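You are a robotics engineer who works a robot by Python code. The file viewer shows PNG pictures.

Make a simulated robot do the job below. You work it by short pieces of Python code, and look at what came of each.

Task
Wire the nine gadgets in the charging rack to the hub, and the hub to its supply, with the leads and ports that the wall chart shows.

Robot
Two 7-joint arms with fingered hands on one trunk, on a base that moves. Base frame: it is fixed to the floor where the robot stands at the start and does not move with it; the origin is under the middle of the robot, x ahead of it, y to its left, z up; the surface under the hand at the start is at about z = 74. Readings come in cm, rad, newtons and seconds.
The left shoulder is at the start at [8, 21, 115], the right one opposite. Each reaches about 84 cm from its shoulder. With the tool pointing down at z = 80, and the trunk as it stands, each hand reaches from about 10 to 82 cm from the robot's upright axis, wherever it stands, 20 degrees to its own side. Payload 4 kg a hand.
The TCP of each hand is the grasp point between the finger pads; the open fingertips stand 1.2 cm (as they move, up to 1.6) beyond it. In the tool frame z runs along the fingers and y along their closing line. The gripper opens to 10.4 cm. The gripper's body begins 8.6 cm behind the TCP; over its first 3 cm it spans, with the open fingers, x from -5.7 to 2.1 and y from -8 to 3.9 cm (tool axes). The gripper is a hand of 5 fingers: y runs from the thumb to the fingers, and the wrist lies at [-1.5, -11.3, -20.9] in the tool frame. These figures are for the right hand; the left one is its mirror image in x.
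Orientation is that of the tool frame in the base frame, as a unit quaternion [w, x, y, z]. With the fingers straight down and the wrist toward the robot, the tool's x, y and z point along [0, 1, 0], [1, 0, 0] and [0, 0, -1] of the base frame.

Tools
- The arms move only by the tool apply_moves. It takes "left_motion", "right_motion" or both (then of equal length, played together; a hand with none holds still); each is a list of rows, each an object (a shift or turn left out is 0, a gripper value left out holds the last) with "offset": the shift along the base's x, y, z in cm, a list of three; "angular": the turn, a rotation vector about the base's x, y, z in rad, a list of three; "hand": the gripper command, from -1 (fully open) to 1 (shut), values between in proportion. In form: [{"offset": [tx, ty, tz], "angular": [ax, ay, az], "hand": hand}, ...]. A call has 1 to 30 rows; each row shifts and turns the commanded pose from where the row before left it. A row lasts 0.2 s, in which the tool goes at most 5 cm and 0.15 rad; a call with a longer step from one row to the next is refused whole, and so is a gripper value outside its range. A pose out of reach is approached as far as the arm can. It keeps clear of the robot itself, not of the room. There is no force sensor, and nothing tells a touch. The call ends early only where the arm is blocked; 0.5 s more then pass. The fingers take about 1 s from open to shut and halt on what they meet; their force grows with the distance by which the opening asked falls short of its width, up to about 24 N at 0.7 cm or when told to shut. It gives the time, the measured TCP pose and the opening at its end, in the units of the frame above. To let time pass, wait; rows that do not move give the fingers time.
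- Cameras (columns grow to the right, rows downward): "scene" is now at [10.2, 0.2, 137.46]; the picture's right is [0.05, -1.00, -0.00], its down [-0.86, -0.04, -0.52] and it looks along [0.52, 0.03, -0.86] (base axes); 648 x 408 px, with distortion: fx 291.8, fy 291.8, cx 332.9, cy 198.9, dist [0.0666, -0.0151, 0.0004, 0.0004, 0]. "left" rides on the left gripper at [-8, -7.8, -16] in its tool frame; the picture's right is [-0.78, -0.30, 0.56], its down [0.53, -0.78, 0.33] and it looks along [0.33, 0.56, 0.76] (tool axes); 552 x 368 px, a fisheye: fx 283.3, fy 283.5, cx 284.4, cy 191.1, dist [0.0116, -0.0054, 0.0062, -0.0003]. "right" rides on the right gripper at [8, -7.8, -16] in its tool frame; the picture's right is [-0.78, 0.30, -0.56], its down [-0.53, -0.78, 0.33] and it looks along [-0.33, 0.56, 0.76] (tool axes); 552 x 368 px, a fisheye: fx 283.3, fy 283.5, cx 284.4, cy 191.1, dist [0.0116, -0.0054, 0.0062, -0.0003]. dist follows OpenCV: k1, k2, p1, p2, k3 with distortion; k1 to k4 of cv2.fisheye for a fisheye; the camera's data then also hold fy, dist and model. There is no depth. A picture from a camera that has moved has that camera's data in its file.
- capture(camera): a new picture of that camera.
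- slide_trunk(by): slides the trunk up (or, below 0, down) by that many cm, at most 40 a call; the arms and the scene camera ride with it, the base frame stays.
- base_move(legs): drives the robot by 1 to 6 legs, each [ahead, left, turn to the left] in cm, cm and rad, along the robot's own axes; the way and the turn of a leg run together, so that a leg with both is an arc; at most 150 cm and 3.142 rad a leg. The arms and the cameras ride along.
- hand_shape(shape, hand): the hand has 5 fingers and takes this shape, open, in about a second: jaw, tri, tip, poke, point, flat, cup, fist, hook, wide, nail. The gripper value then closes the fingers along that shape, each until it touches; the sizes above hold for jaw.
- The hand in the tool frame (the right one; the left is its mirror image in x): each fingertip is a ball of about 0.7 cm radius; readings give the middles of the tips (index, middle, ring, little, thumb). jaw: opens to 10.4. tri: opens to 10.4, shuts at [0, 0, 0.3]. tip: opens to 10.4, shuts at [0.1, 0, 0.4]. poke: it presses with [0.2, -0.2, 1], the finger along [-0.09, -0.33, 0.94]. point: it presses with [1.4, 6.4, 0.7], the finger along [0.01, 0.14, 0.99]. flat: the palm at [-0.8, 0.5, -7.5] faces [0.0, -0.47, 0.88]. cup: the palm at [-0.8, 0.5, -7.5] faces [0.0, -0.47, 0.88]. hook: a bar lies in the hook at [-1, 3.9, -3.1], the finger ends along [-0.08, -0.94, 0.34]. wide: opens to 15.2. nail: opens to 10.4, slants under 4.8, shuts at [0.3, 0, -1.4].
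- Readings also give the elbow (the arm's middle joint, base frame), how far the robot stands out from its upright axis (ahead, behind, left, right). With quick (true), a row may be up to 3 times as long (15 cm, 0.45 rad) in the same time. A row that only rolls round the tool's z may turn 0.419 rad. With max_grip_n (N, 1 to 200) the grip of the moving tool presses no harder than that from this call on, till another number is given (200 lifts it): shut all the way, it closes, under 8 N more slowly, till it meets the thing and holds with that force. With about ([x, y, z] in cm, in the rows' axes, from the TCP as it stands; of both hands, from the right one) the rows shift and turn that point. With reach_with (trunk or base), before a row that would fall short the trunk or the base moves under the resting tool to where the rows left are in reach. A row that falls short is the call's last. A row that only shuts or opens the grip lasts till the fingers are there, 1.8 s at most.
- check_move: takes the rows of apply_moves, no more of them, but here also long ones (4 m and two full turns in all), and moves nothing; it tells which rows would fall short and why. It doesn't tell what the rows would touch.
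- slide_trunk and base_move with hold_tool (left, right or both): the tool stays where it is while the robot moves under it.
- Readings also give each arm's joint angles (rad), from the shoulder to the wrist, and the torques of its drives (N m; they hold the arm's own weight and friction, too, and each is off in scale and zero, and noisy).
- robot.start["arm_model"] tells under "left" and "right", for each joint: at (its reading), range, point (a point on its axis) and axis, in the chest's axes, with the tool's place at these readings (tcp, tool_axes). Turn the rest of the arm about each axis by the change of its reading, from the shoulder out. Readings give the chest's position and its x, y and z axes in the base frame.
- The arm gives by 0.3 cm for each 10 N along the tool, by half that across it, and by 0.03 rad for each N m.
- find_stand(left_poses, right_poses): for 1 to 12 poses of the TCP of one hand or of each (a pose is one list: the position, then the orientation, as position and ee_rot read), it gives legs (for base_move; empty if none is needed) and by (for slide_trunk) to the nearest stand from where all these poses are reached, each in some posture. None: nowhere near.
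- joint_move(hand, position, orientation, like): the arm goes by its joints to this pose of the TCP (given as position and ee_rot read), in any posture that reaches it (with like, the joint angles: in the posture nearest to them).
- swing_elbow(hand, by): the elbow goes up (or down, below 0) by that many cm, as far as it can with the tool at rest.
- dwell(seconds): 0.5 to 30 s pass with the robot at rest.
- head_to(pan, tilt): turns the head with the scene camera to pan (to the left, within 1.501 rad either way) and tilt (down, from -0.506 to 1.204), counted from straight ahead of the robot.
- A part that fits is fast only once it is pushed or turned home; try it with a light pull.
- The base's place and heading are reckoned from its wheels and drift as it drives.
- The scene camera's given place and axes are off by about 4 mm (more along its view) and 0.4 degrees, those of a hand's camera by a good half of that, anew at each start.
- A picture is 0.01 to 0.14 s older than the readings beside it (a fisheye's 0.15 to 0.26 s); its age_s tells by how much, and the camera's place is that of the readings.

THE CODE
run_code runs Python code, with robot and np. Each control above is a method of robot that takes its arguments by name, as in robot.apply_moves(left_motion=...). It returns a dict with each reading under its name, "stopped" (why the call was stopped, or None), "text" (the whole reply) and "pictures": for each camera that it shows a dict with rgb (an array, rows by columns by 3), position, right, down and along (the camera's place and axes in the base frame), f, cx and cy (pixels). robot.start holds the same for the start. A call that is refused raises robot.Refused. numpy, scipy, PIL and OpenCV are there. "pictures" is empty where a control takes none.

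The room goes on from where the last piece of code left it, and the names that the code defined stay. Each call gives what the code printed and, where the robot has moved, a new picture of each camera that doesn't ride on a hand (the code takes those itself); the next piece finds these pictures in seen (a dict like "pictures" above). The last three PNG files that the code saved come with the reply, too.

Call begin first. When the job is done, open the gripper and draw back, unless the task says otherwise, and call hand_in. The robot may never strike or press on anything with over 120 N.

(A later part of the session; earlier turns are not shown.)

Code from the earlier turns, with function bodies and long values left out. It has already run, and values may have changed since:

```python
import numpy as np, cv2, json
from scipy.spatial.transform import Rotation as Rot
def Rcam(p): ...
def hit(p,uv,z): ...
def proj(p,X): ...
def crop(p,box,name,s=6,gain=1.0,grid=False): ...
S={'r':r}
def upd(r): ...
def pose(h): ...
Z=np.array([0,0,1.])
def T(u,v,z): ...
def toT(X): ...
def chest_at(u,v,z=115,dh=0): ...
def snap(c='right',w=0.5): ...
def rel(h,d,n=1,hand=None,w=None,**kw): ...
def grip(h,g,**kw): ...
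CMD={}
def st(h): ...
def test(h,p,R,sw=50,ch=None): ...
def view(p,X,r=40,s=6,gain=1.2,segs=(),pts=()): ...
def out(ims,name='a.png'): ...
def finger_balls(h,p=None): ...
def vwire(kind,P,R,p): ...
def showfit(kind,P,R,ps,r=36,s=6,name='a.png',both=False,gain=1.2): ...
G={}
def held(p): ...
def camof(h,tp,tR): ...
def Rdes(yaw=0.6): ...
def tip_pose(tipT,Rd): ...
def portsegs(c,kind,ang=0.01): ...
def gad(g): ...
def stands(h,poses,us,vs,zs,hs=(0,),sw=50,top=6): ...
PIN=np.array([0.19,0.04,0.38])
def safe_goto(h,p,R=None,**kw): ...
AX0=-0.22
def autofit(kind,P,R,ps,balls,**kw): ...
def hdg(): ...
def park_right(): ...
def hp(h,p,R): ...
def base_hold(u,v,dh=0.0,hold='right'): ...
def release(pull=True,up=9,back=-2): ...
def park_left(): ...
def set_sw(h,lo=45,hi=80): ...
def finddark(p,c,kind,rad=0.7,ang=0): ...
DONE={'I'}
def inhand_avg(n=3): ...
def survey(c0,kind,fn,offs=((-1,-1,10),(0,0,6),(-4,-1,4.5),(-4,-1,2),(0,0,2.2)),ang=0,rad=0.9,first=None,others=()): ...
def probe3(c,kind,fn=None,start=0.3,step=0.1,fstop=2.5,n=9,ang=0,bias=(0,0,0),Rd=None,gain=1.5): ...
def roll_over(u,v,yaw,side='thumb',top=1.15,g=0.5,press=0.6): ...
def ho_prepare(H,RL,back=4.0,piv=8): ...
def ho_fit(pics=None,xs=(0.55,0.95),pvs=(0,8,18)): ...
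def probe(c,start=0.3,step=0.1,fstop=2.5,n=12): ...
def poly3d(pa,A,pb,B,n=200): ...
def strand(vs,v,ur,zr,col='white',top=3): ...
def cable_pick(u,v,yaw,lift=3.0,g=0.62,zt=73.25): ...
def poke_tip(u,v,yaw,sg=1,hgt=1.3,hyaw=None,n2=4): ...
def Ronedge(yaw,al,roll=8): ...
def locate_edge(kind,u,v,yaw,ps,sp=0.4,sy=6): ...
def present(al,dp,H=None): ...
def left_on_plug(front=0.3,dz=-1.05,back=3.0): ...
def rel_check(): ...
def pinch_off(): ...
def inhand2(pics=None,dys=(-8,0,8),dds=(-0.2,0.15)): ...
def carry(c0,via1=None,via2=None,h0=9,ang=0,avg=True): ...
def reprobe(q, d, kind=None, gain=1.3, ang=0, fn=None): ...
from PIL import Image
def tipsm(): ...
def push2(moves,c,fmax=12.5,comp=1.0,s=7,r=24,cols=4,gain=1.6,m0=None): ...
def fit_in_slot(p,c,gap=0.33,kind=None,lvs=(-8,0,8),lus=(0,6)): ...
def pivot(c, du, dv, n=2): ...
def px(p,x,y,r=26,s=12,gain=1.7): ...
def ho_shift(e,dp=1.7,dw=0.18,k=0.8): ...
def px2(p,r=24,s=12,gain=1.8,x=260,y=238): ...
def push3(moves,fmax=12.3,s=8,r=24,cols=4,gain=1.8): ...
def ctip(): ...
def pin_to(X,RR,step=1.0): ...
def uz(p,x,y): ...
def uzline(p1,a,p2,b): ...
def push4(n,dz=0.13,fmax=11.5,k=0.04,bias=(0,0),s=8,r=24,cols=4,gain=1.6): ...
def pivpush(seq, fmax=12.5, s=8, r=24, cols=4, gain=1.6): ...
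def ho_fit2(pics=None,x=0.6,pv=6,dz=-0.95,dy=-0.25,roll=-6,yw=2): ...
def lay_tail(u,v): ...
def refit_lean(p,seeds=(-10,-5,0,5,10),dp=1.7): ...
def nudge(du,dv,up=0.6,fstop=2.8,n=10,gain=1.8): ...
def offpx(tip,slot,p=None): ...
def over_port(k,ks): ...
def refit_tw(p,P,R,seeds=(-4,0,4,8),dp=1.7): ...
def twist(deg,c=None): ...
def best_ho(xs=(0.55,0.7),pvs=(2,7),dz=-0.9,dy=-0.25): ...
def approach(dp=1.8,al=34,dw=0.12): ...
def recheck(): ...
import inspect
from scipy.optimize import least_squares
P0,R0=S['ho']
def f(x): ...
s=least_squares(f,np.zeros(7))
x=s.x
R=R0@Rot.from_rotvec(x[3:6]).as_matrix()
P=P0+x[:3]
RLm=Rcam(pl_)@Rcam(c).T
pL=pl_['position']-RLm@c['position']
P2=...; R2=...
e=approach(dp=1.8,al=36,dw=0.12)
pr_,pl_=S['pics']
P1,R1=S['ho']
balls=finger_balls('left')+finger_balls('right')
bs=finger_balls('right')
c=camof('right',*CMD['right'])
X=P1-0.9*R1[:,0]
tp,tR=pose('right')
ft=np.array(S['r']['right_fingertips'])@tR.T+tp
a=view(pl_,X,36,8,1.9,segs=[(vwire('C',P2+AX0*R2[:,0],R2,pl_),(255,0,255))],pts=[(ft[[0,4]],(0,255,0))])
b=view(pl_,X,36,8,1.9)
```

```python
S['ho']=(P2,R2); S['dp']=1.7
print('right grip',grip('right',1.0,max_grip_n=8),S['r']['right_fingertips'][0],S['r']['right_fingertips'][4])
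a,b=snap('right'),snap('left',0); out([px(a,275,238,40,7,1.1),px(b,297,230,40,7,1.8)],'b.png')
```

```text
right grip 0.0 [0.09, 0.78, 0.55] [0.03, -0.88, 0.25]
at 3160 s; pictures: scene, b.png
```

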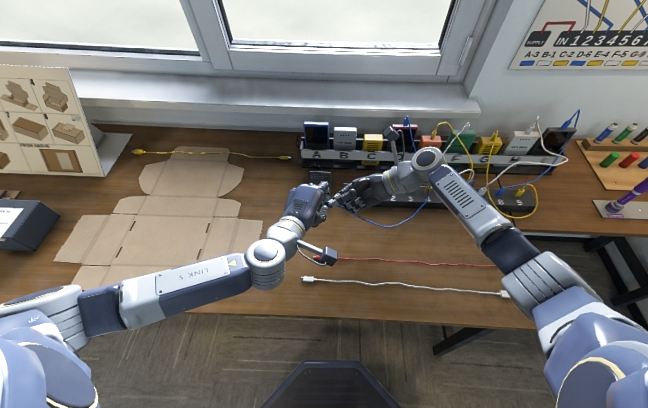

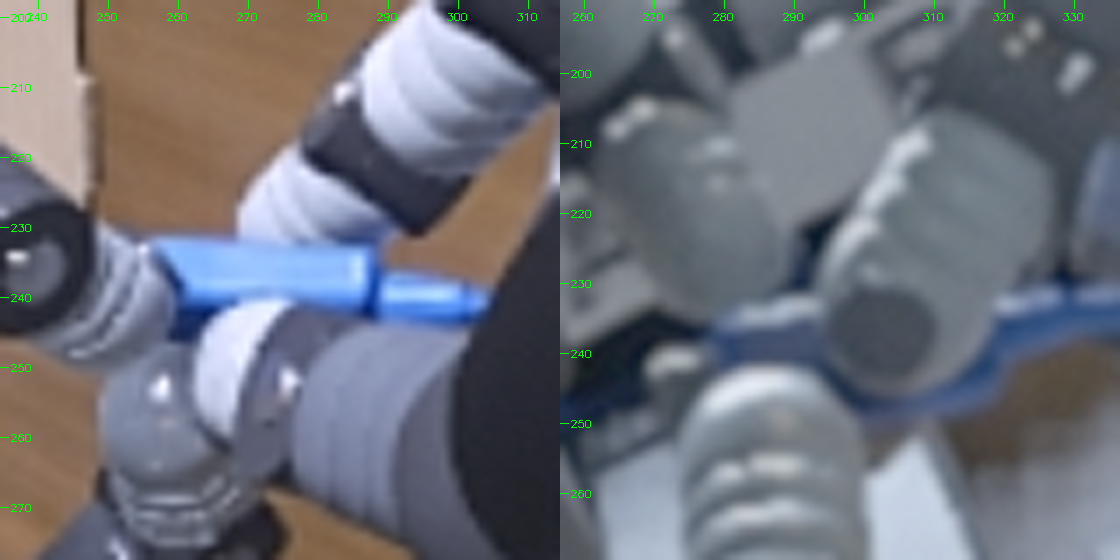

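```python
upd(robot.dwell(seconds=0.5)); print(S['r']['right_opening'],S['r']['right_fingertips'][0],S['r']['right_fingertips'][4])
grip('left',0.5,max_grip_n=200); RL=CMD['left'][1]
print(S['r']['right_opening'],S['r']['right_fingertips'][0],S['r']['right_fingertips'][4])
a0=R2[:,0]
safe_goto('left',CMD['left'][0]+2.0*a0-1.5*RL[:,2],step=1)
safe_goto('left',CMD['left'][0]+5.5*RL[:,0]+1.0*RL[:,2],step=2)
print(S['r']['right_opening'],S['r']['right_fingertips'][0],S['r']['right_fingertips'][4])
inhand2()
```

```text
0.0 [0.09, 0.78, 0.55] [0.03, -0.88, 0.25]
0.0 [0.09, 0.78, 0.55] [0.03, -0.88, 0.25]
0.0 [0.09, 0.78, 0.55] [0.03, -0.88, 0.25]
open 0.0 score 35.1 ax -0.14 pinch [-0.04  0.13  0.5 ] rot vs natural [0.73 1.01 1.08]
PIN in plug frame [-1.66  0.26 -0.06]
at 3165 s; pictures: scene, a.png
```

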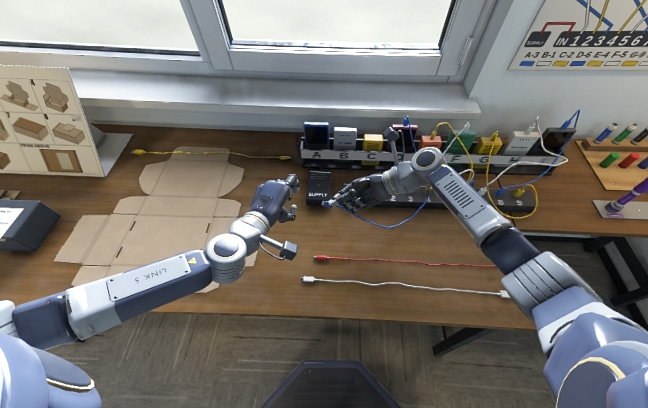

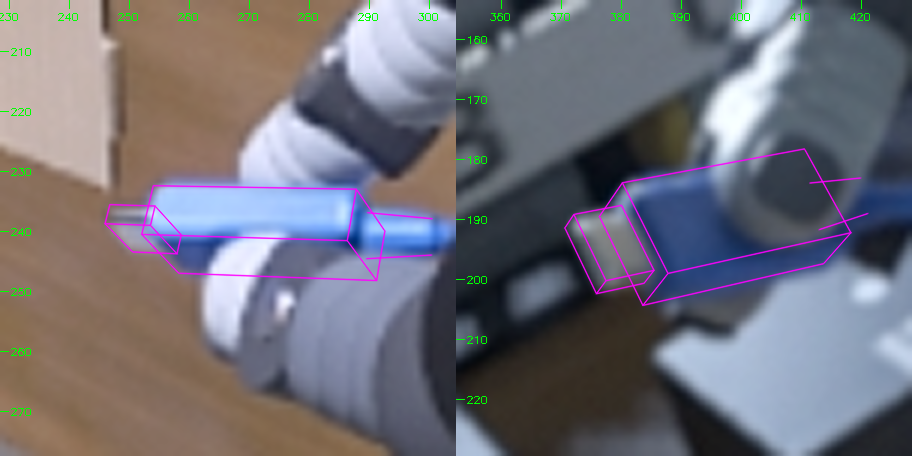

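```python
inhand_avg(); pinch_off()
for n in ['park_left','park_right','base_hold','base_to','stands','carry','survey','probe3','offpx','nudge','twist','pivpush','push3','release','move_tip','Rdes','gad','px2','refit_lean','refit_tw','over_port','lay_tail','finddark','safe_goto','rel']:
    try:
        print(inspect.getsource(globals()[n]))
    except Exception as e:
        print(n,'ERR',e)
```

```text
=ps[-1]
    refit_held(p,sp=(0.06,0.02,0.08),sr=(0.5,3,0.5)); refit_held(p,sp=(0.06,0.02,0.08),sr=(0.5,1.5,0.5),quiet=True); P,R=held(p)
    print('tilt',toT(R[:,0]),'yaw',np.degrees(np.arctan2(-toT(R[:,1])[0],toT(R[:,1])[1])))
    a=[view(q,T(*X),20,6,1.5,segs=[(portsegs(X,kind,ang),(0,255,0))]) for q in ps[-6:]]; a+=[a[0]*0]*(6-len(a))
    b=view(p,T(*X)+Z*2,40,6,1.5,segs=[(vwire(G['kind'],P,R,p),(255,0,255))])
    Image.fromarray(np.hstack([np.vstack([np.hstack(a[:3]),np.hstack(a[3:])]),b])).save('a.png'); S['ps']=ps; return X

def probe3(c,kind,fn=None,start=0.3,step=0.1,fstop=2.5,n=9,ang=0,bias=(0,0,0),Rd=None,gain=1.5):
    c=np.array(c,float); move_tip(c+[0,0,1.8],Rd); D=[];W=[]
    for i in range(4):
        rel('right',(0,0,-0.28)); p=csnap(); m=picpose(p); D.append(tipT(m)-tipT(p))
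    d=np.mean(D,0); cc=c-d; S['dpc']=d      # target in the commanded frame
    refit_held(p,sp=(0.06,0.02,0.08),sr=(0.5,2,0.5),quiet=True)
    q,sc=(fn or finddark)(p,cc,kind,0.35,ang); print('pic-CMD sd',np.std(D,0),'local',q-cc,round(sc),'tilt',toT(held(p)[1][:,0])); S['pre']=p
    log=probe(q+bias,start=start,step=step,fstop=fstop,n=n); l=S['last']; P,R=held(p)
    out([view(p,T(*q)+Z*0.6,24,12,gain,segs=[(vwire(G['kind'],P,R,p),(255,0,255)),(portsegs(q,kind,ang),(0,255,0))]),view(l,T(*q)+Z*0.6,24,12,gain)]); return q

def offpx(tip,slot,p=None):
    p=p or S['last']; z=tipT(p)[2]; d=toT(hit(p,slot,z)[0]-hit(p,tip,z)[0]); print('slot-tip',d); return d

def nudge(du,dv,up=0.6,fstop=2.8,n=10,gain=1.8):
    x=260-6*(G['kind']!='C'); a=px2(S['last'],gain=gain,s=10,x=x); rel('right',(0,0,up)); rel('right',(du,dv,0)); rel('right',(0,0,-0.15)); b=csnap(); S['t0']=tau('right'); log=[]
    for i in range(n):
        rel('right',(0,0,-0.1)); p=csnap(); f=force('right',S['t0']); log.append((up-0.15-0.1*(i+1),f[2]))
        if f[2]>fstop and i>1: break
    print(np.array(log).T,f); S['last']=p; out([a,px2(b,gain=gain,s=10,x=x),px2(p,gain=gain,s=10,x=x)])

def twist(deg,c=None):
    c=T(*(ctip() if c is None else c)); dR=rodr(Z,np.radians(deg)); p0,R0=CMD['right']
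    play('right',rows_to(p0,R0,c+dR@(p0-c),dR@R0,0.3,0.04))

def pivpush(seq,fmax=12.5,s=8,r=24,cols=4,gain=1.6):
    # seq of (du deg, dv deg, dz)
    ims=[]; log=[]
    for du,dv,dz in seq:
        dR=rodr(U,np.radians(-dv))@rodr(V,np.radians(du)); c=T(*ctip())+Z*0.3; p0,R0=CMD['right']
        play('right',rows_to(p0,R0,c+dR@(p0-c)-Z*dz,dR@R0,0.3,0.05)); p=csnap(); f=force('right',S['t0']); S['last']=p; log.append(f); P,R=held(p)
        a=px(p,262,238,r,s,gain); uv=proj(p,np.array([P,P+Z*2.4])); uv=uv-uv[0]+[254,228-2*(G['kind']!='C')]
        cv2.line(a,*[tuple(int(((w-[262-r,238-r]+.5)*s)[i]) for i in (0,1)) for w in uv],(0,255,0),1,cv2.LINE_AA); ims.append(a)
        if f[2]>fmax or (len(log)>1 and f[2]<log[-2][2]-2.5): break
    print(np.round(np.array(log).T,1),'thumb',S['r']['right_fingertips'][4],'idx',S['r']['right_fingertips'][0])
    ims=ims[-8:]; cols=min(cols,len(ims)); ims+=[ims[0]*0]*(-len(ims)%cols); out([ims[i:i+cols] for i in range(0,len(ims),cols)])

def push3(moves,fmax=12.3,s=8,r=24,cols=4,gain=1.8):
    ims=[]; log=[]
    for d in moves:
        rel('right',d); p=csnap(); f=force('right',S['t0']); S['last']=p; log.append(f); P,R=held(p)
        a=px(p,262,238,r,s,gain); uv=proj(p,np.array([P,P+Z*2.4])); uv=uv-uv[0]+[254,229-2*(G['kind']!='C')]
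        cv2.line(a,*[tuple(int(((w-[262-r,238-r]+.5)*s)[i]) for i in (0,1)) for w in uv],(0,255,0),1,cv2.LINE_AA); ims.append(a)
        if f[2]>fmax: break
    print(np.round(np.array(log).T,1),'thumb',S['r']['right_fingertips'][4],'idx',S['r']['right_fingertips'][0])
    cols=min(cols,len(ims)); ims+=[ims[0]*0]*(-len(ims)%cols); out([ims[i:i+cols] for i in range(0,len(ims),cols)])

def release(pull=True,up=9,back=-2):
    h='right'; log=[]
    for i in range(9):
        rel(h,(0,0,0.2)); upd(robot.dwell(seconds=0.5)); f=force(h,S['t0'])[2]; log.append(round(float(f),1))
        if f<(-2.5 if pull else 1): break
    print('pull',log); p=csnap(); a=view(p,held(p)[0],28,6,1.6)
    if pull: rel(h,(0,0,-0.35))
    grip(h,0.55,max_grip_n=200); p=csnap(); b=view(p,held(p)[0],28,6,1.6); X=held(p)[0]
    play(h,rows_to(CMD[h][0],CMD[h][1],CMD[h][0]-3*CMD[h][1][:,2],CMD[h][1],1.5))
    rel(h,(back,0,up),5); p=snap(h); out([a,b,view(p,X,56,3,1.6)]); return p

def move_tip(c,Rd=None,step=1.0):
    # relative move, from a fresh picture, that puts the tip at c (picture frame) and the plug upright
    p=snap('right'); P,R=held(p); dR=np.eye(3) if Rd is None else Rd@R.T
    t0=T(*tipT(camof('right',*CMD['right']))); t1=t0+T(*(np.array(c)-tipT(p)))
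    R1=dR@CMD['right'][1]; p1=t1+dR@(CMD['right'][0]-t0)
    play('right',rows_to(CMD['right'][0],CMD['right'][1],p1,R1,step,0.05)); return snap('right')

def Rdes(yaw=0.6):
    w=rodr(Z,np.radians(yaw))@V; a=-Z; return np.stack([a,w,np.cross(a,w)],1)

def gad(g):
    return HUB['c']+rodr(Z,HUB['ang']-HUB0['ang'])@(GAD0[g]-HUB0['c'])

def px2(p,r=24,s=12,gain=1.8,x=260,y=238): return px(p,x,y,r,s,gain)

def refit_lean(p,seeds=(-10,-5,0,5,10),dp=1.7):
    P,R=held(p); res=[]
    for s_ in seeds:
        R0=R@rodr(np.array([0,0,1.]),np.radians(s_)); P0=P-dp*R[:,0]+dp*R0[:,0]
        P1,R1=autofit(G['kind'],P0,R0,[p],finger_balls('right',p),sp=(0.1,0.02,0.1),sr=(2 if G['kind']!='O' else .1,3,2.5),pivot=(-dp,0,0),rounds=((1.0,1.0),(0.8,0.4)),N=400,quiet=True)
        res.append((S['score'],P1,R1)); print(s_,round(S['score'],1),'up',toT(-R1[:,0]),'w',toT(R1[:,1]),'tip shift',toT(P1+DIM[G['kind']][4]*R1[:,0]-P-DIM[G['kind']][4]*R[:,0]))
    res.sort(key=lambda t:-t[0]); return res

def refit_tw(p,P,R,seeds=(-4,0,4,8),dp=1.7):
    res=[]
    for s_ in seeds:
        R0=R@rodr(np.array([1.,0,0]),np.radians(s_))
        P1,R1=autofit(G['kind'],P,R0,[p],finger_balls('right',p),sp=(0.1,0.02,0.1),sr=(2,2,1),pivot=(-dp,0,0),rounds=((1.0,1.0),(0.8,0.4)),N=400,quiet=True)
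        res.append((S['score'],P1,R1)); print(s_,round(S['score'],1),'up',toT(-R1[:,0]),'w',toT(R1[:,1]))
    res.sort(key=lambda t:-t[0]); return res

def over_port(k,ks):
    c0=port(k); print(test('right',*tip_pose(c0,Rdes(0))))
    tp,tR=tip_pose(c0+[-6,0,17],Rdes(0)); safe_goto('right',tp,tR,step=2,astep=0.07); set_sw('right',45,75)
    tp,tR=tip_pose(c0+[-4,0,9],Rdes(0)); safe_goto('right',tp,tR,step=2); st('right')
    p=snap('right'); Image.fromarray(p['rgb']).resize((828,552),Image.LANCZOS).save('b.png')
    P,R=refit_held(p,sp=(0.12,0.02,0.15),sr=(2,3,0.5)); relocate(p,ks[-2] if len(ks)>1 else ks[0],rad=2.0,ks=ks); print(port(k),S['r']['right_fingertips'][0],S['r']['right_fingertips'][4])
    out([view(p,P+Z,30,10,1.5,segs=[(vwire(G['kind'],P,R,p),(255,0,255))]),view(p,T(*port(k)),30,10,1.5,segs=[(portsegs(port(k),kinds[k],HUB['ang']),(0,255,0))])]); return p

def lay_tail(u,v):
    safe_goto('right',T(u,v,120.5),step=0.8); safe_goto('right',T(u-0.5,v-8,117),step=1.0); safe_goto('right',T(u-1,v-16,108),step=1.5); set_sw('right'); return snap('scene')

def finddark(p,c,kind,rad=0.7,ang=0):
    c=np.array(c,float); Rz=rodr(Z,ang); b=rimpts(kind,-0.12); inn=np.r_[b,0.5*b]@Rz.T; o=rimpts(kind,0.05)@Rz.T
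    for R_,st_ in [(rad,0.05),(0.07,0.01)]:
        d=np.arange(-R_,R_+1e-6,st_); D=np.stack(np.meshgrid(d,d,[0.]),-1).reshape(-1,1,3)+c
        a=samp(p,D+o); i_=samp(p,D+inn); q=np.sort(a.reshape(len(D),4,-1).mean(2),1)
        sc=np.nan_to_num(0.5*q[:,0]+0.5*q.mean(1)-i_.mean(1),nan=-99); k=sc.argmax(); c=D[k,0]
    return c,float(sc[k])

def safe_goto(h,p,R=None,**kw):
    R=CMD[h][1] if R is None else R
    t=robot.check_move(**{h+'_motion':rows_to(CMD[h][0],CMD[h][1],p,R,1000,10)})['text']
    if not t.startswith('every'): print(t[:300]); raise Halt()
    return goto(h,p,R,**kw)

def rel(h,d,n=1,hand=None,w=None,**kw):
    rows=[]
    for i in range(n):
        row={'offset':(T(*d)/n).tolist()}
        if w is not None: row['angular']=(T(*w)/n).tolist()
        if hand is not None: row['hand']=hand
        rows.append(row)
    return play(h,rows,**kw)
at 3171 s; pictures: scene
```

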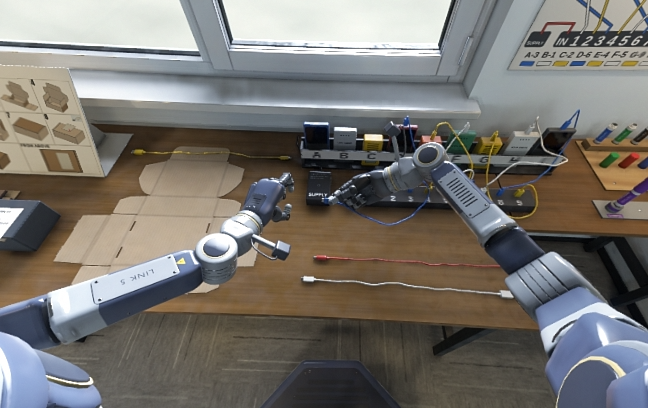

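```python
pinch_off()
```

```text
PIN in plug frame [-1.55  0.11 -0.  ]
at 3171 s; pictures: none, as the robot has not moved
```

```python
park_left()
c0=gad('A'); print(c0)
poses=[tip_pose(c0,Rdes(0)),tip_pose(c0+[-4,0,6],Rdes(0)),tip_pose(np.array([62,-19,97.]),Rdes(0))]
stands('right',poses,[4,7,10],[-18.6,-5,5,10,14,18],[123],top=12)
for bv in (-18.6,-5,5,14): print(bv,test('right',*poses[2],50,chest_at(3,bv,123,0)))
hp('right',*poses[0]); st('right')
```

```text
[ 79.5  -13.53  89.64]
(0.5, 4, 18, 123, 0, array([ 0.2 ,  1.14, -0.95,  0.56, -0.06, -1.02,  0.46]), 50)
(0.46, 7, 18, 123, 0, array([ 0.32,  1.06, -1.03,  0.8 , -0.05, -1.13,  0.47]), 51)
(0.42, 4, 14, 123, 0, array([ 0.12,  1.15, -0.95,  0.53, -0.08, -1.06,  0.51]), 50)
(0.42, 10, 18, 123, 0, array([ 0.42,  1.  , -1.08,  0.99, -0.06, -1.22,  0.47]), 51)
(0.37, 7, 14, 123, 0, array([ 0.23,  1.07, -1.03,  0.78, -0.07, -1.19,  0.52]), 51)
(0.34, 4, 10, 123, 0, array([ 0.02,  1.17, -0.93,  0.47, -0.09, -1.09,  0.56]), 50)
(0.32, 10, 14, 123, 0, array([ 0.33,  1.  , -1.07,  0.98, -0.08, -1.28,  0.53]), 51)
(0.28, 7, 10, 123, 0, array([ 0.13,  1.08, -1.01,  0.74, -0.08, -1.22,  0.57]), 51)
(0.26, 4, 5, 123, 0, array([-0.13,  1.21, -0.91,  0.34, -0.11, -1.1 ,  0.62]), 50)
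(0.23, 10, 10, 123, 0, array([ 0.22,  1.01, -1.06,  0.94, -0.1 , -1.33,  0.57]), 51)
(0.19, 7, 5, 123, 0, array([-0.  ,  1.11, -0.99,  0.64, -0.1 , -1.26,  0.63]), 51)
(0.12, 10, 5, 123, 0, array([ 0.09,  1.04, -1.03,  0.86, -0.11, -1.37,  0.63]), 50)
-18.6 (True, array([-0.3 ,  1.13, -1.  ,  0.99, -0.1 , -1.85,  0.76]), 0.16, 51)
-5 (True, array([ 0.15,  1.01, -1.1 ,  1.4 , -0.1 , -1.84,  0.62]), 0.17, 50)
5 (True, array([ 0.48,  0.96, -1.16,  1.56, -0.06, -1.73,  0.5 ]), 0.28, 50)
14 (True, array([ 0.74,  0.96, -1.21,  1.6 ,  0.02, -1.57,  0.39]), 0.44, 51)
right {'lit': [82, -15, 99], 'litk': [81, -13, 103], 'idxk': [84, -8, 98], 'thb': [76, -7, 96], 'wrist': [67, -1, 109], 'cam': [71, 5, 100]}
right tcp [ 52.51 -18.45  89.59] q [ 0.54  0.8  -1.14  1.02  1.71 -1.26  0.78] elb [ 27.58 -51.82 101.53] sw 47 open 0.0
at 3172 s; pictures: scene
```

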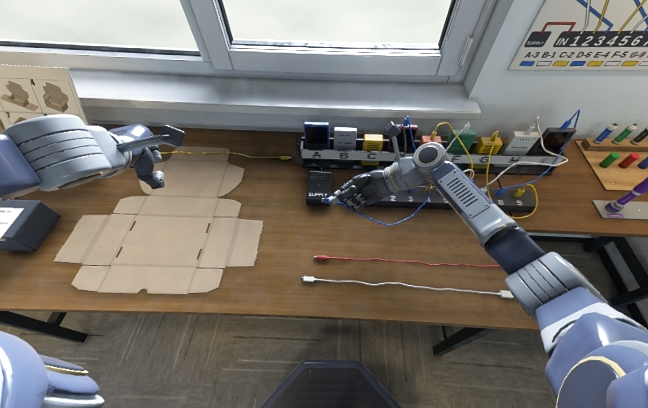

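```python
safe_goto('right',T(54,-22,97),step=2)
tp,tR=tip_pose(np.array([60,-22,96.]),Rdes(0)); safe_goto('right',tp,tR,step=2,astep=0.07); set_sw('right',45,75)
base_hold(9,13.5); st('right'); print(S['r']['right_fingertips'][0],S['r']['right_fingertips'][4])
p=snap('right'); Image.fromarray(p['rgb']).resize((828,552),Image.LANCZOS).save('b.png')
```

```text
right tcp [ 59.68 -21.83  98.63] q [-0.13  1.14 -1.2   1.18  0.05 -1.91  0.84] elb [ 37.69 -37.81 109.74] sw 59 open 0.0
base (array([ 8.9 , 13.21]), np.float64(-0.007862327915529349))
right tcp [ 59.2  -22.75  98.67] q [ 1.09  0.94 -1.45  1.93  0.05 -1.61  0.45] elb [ 26.02 -30.26 105.1 ] sw 56 open 0.0
[0.09, 0.78, 0.55] [-0.07, -0.95, 0.26]
at 3190 s; pictures: scene, b.png
```

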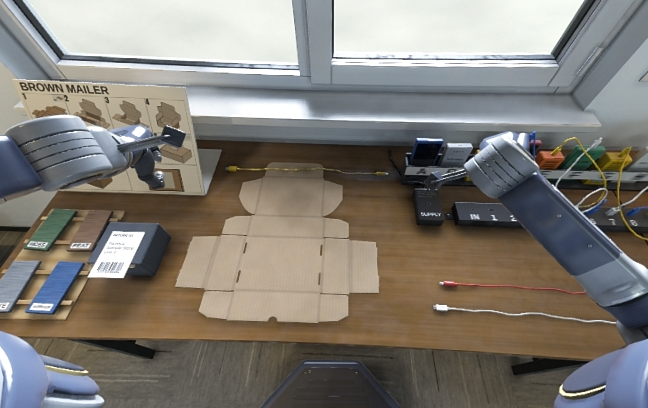

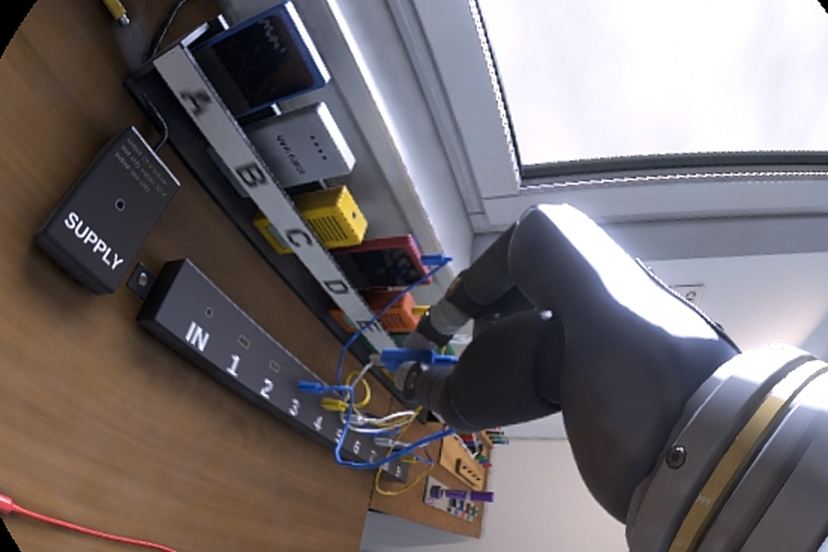

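```python
c0=gad('A')
tp,tR=tip_pose(c0+[-9,-3,8],Rdes(0)); safe_goto('right',tp,tR,step=2,astep=0.07); set_sw('right',45,75)
tp,tR=tip_pose(c0+[-3,-1,6.5],Rdes(0)); safe_goto('right',tp,tR,step=1.5,astep=0.07); st('right')
p=snap('right'); Image.fromarray(p['rgb']).resize((828,552),Image.LANCZOS).save('b.png')
P,R=held(p)
out([view(p,P+Z,30,10,1.5,segs=[(vwire(G['kind'],P,R,p),(255,0,255))]),view(p,T(*c0),30,10,1.5,segs=[(portsegs(c0,'C',0),(0,255,0))])])
print(S['r']['right_fingertips'][0],S['r']['right_fingertips'][4])
```

```text
right tcp [ 70.51 -16.41 100.24] q [ 0.61  1.1  -1.26  1.48  0.11 -1.59  0.51] elb [ 37.2  -24.77 108.88] sw 59 open 0.0
right tcp [ 76.52 -14.29  98.62] q [ 0.42  1.16 -1.23  1.17  0.12 -1.45  0.54] elb [ 40.75 -21.09 110.23] sw 61 open 0.0
[0.09, 0.78, 0.55] [-0.07, -0.95, 0.26]
at 3193 s; pictures: scene, b.png, a.png
```

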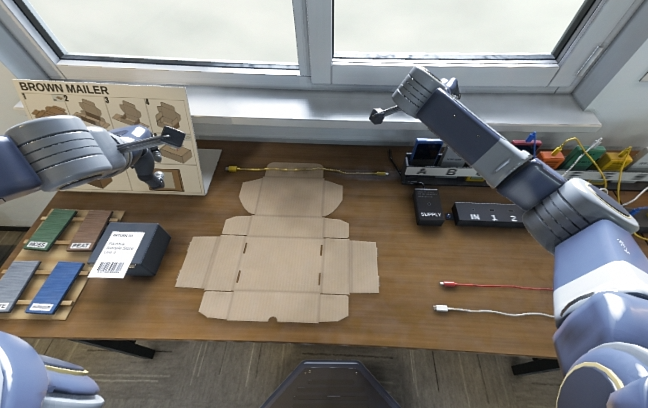

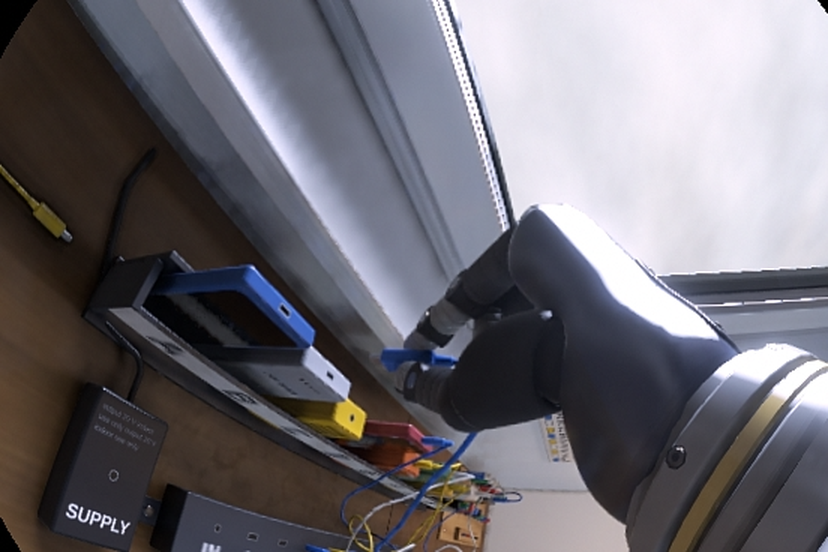

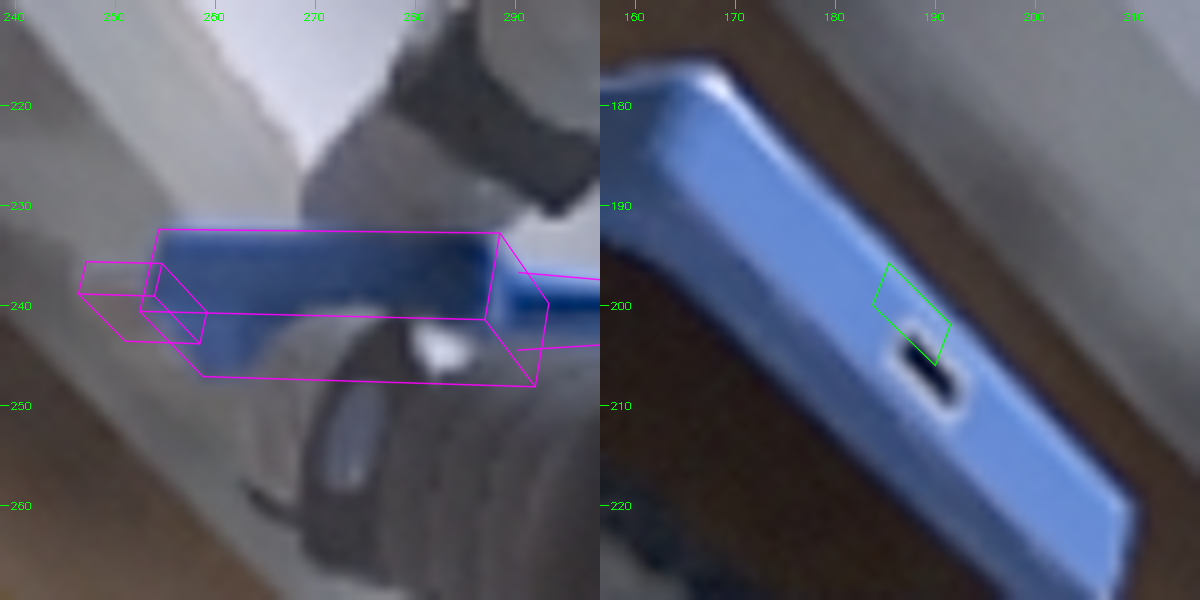

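```python
c1=toT(hit(p,(189.3,206.8),c0[2])[0]); print(c1, c1-c0)
c=survey(c1,'C',finddark,offs=((0,0,6),(-4,-1,4.5),(-4,-1,2),(-1,1.5,2.5),(0,0,2.2)),rad=0.6,first=p); print(c)
```

```text
[ 79.18 -13.97  89.64] [-0.33 -0.44  0.  ]
tri [ 79.45 -14.32  89.46] d [ 0.28 -0.34 -0.17] res [0.132, 0.082, 0.014, 0.035, 0.037, 0.072] sc [89, 93, 76, 71, 77, 75]
autofit shift [ 0.02  0.   -0.01] rot [-0.02 -0.64  0.03] ax -0.00 score 14.6
tilt [ 0.01 -0.   -1.  ] yaw 0.1033790357443269
[ 79.45 -14.32  89.46]
at 3203 s; pictures: scene, a.png
```

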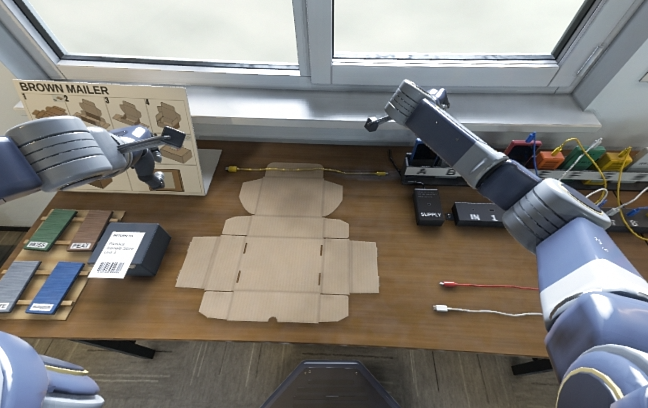

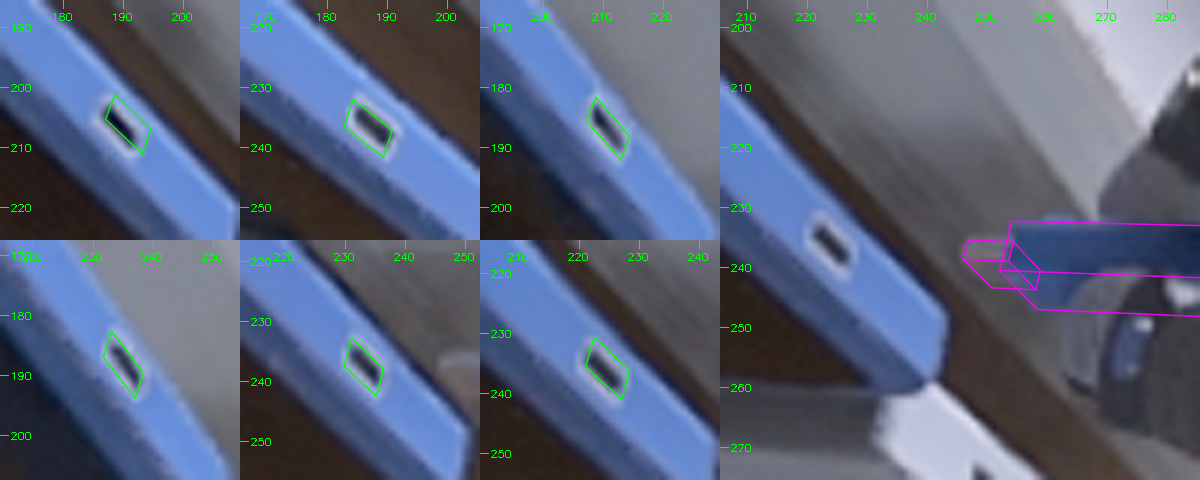

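```python
p=S['ps'][-1]
a=toT(hit(p,(206,209),c[2])[0]); b=toT(hit(p,(243,247.5),c[2])[0]); print('edge',a,b,np.degrees(np.arctan2(-(a-b)[0],(a-b)[1])))
q=probe3(c,'C',Rd=Rdes(0)); print(q)
```

```text
edge [ 80.03 -11.13  89.46] [ 79.85 -17.47  89.46] -1.6551846041227403
pic-CMD sd [0.07 0.02 0.08] local [ 0.06 -0.27  0.  ] 74 tilt [-0.01  0.   -1.  ]
[[0.2  0.1  0.  ]
 [0.22 1.73 3.1 ]]
[ 79.55 -14.63  89.39]
at 3214 s; pictures: scene, a.png
```

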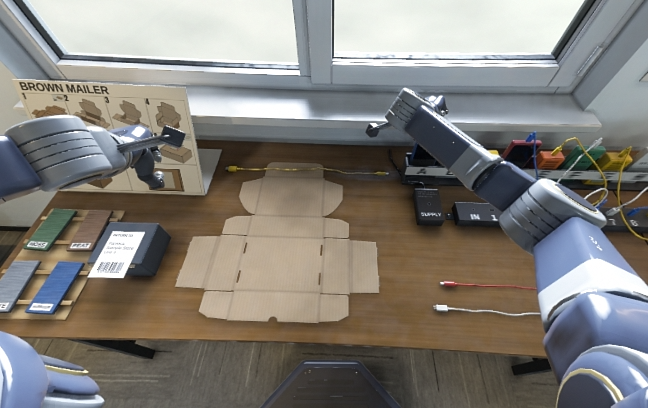

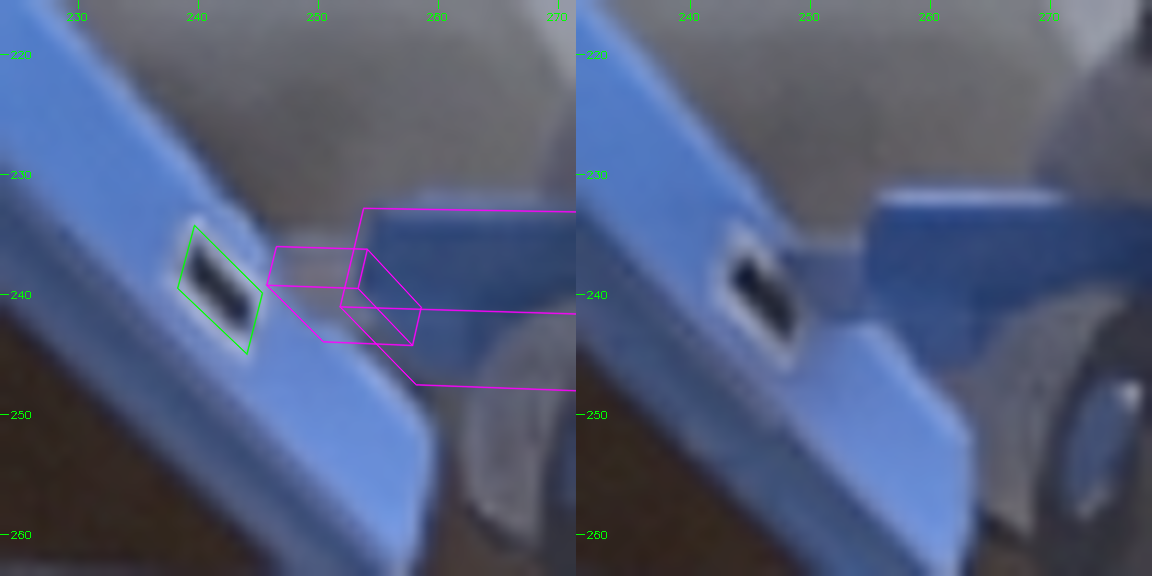

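```python
l=S['last']; P,R=held(l); print(proj(l,P+0.62*R[:,0]))
d=offpx((249.2,239.8),(246.2,240.0))
nudge(d[0],d[1])
```

```text
[[248.51 240.07]]
slot-tip [-0.21  0.41  0.  ]
[[ 0.35  0.25  0.15  0.05 -0.05 -0.15]
 [ 0.48  0.43  0.66  2.13  2.41  4.24]] [ 0.17 -0.11  4.24]
at 3223 s; pictures: scene, a.png
```

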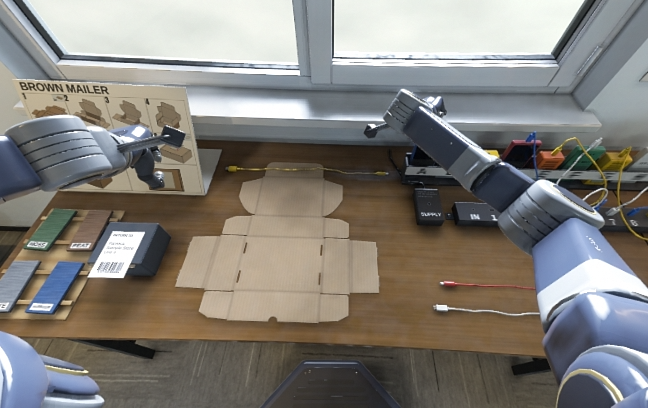

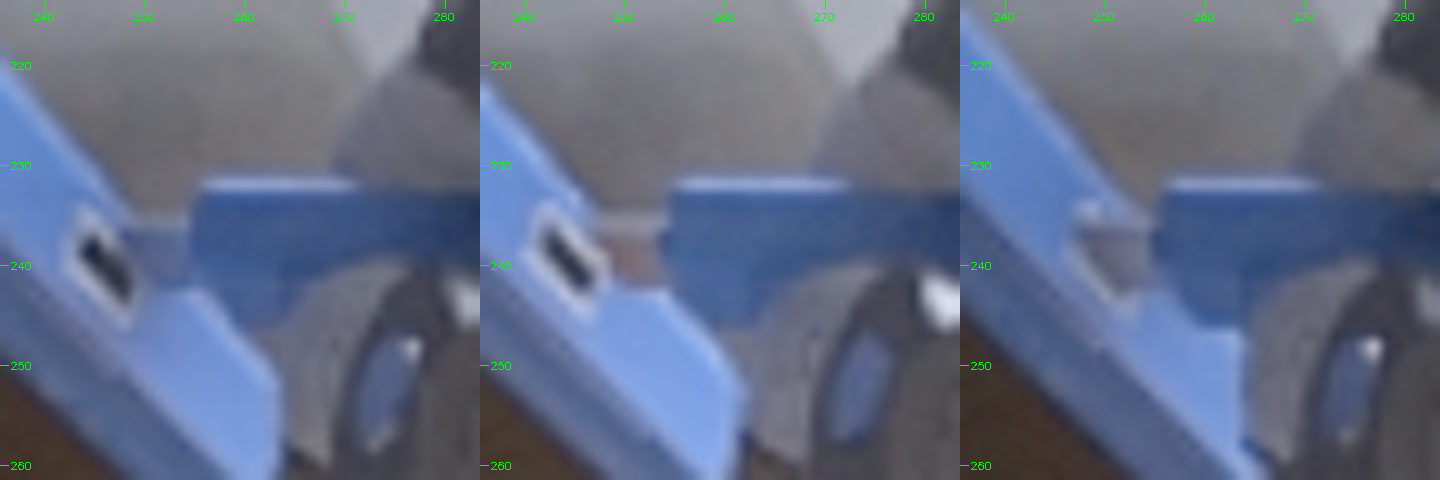

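```python
pivpush([(-0.3,0.3,0.12)]*4,fmax=9.5)
```

```text
[[ 0.   0.2  0.  -0.1]
 [-0.9 -0.6 -0.9 -0.6]
 [ 5.7  6.2  7.9  9.8]] thumb [-0.13, -0.77, 0.34] idx [0.09, 0.78, 0.55]
at 3227 s; pictures: scene, a.png
```

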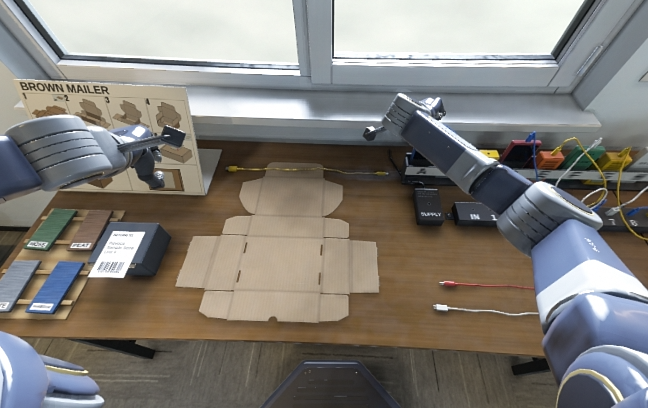

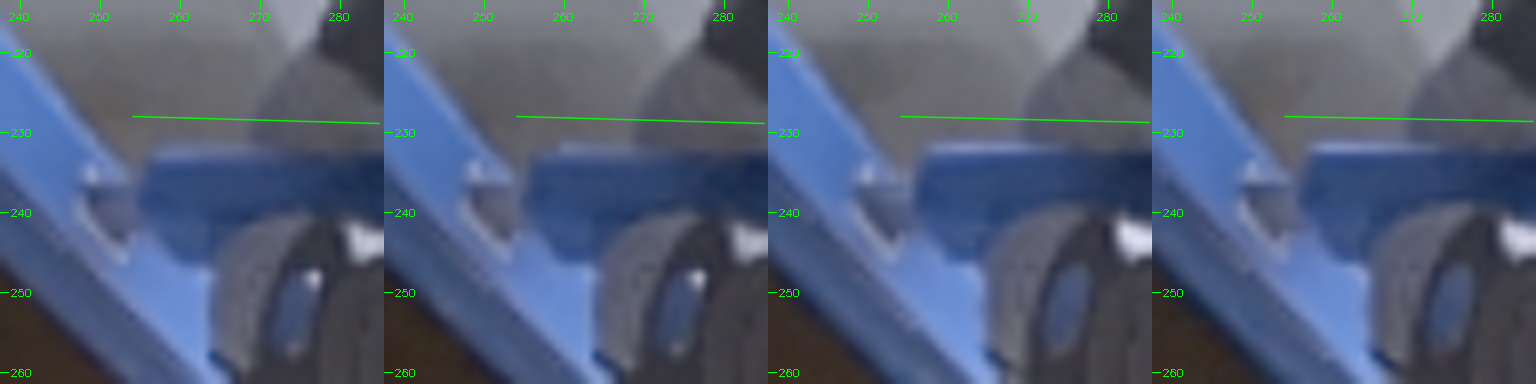

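```python
pivpush([(-0.8,0.3,0.05),(-0.8,0.3,0.08),(-0.5,0.5,0.1),(-0.3,0.5,0.1)],fmax=12)
```

```text
[[-0.8 -0.  -0.9 -0.6]
 [-0.9 -0.6  0.5  0.3]
 [10.1  9.   8.7 10. ]] thumb [-0.13, -0.77, 0.34] idx [0.09, 0.78, 0.55]
at 3231 s; pictures: scene, a.png
```

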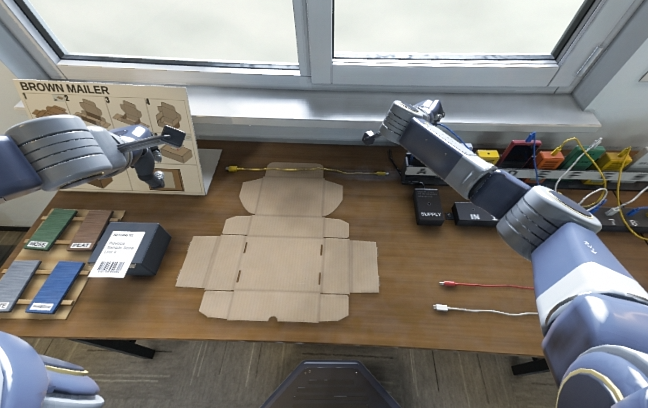

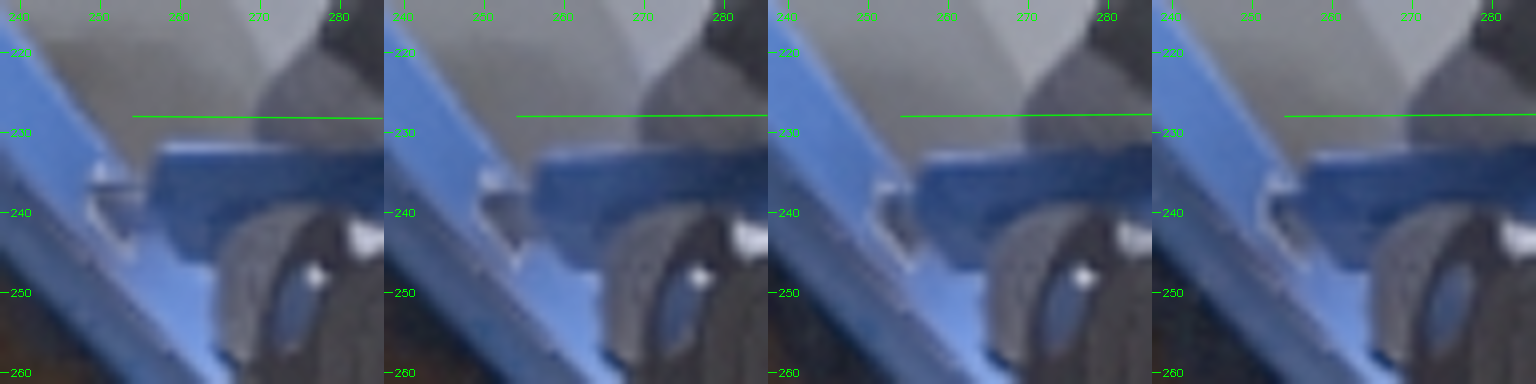

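```python
pivpush([(-0.5,0.5,0.08),(-0.5,0.5,0.08),(-0.3,0.5,0.1),(-0.3,0.5,0.1)],fmax=11.8)
```

```text
[[-0.8 -0.8]
 [ 0.8  0.6]
 [11.3  8.5]] thumb [-0.13, -0.77, 0.34] idx [0.09, 0.78, 0.55]
at 3233 s; pictures: scene, a.png
```

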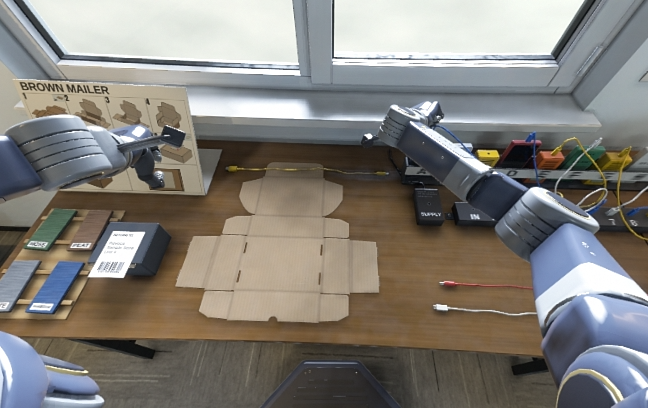

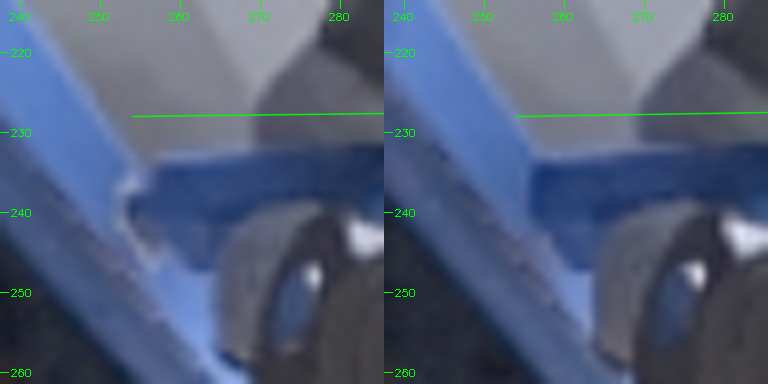

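```python
pivpush([(0,0,0.08)],fmax=11.8)
p=release(pull=True,up=8,back=-1); DONE.add('A')
Image.fromarray(p['rgb']).resize((828,552),Image.LANCZOS).save('b.png')
```

```text
[[-1.6]
 [ 0.1]
 [10.4]] thumb [-0.13, -0.77, 0.34] idx [0.09, 0.78, 0.55]
pull [6.9, 4.1, 1.7, -2.1, -5.2]
at 3246 s; pictures: scene, a.png, b.png
```

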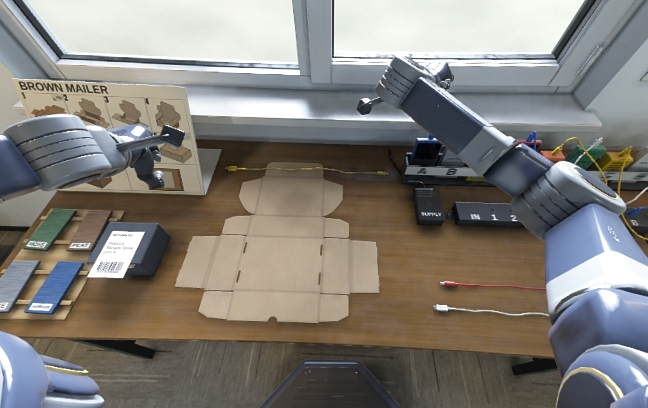

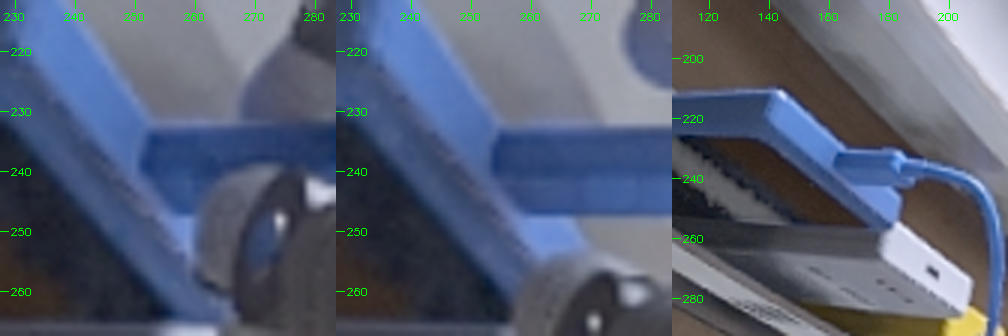

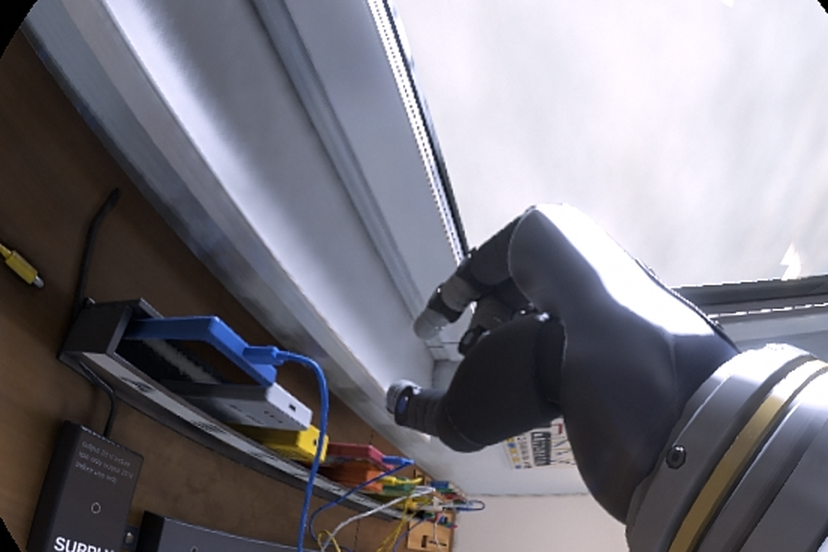

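```python
rel('right',(-6,0,3),3); park_right()
p=snap('scene'); Image.fromarray(crop(p,(390,100,648,260),None,5,1.3)).save('a.png')
```

```text
at 3250 s; pictures: scene, a.png
```

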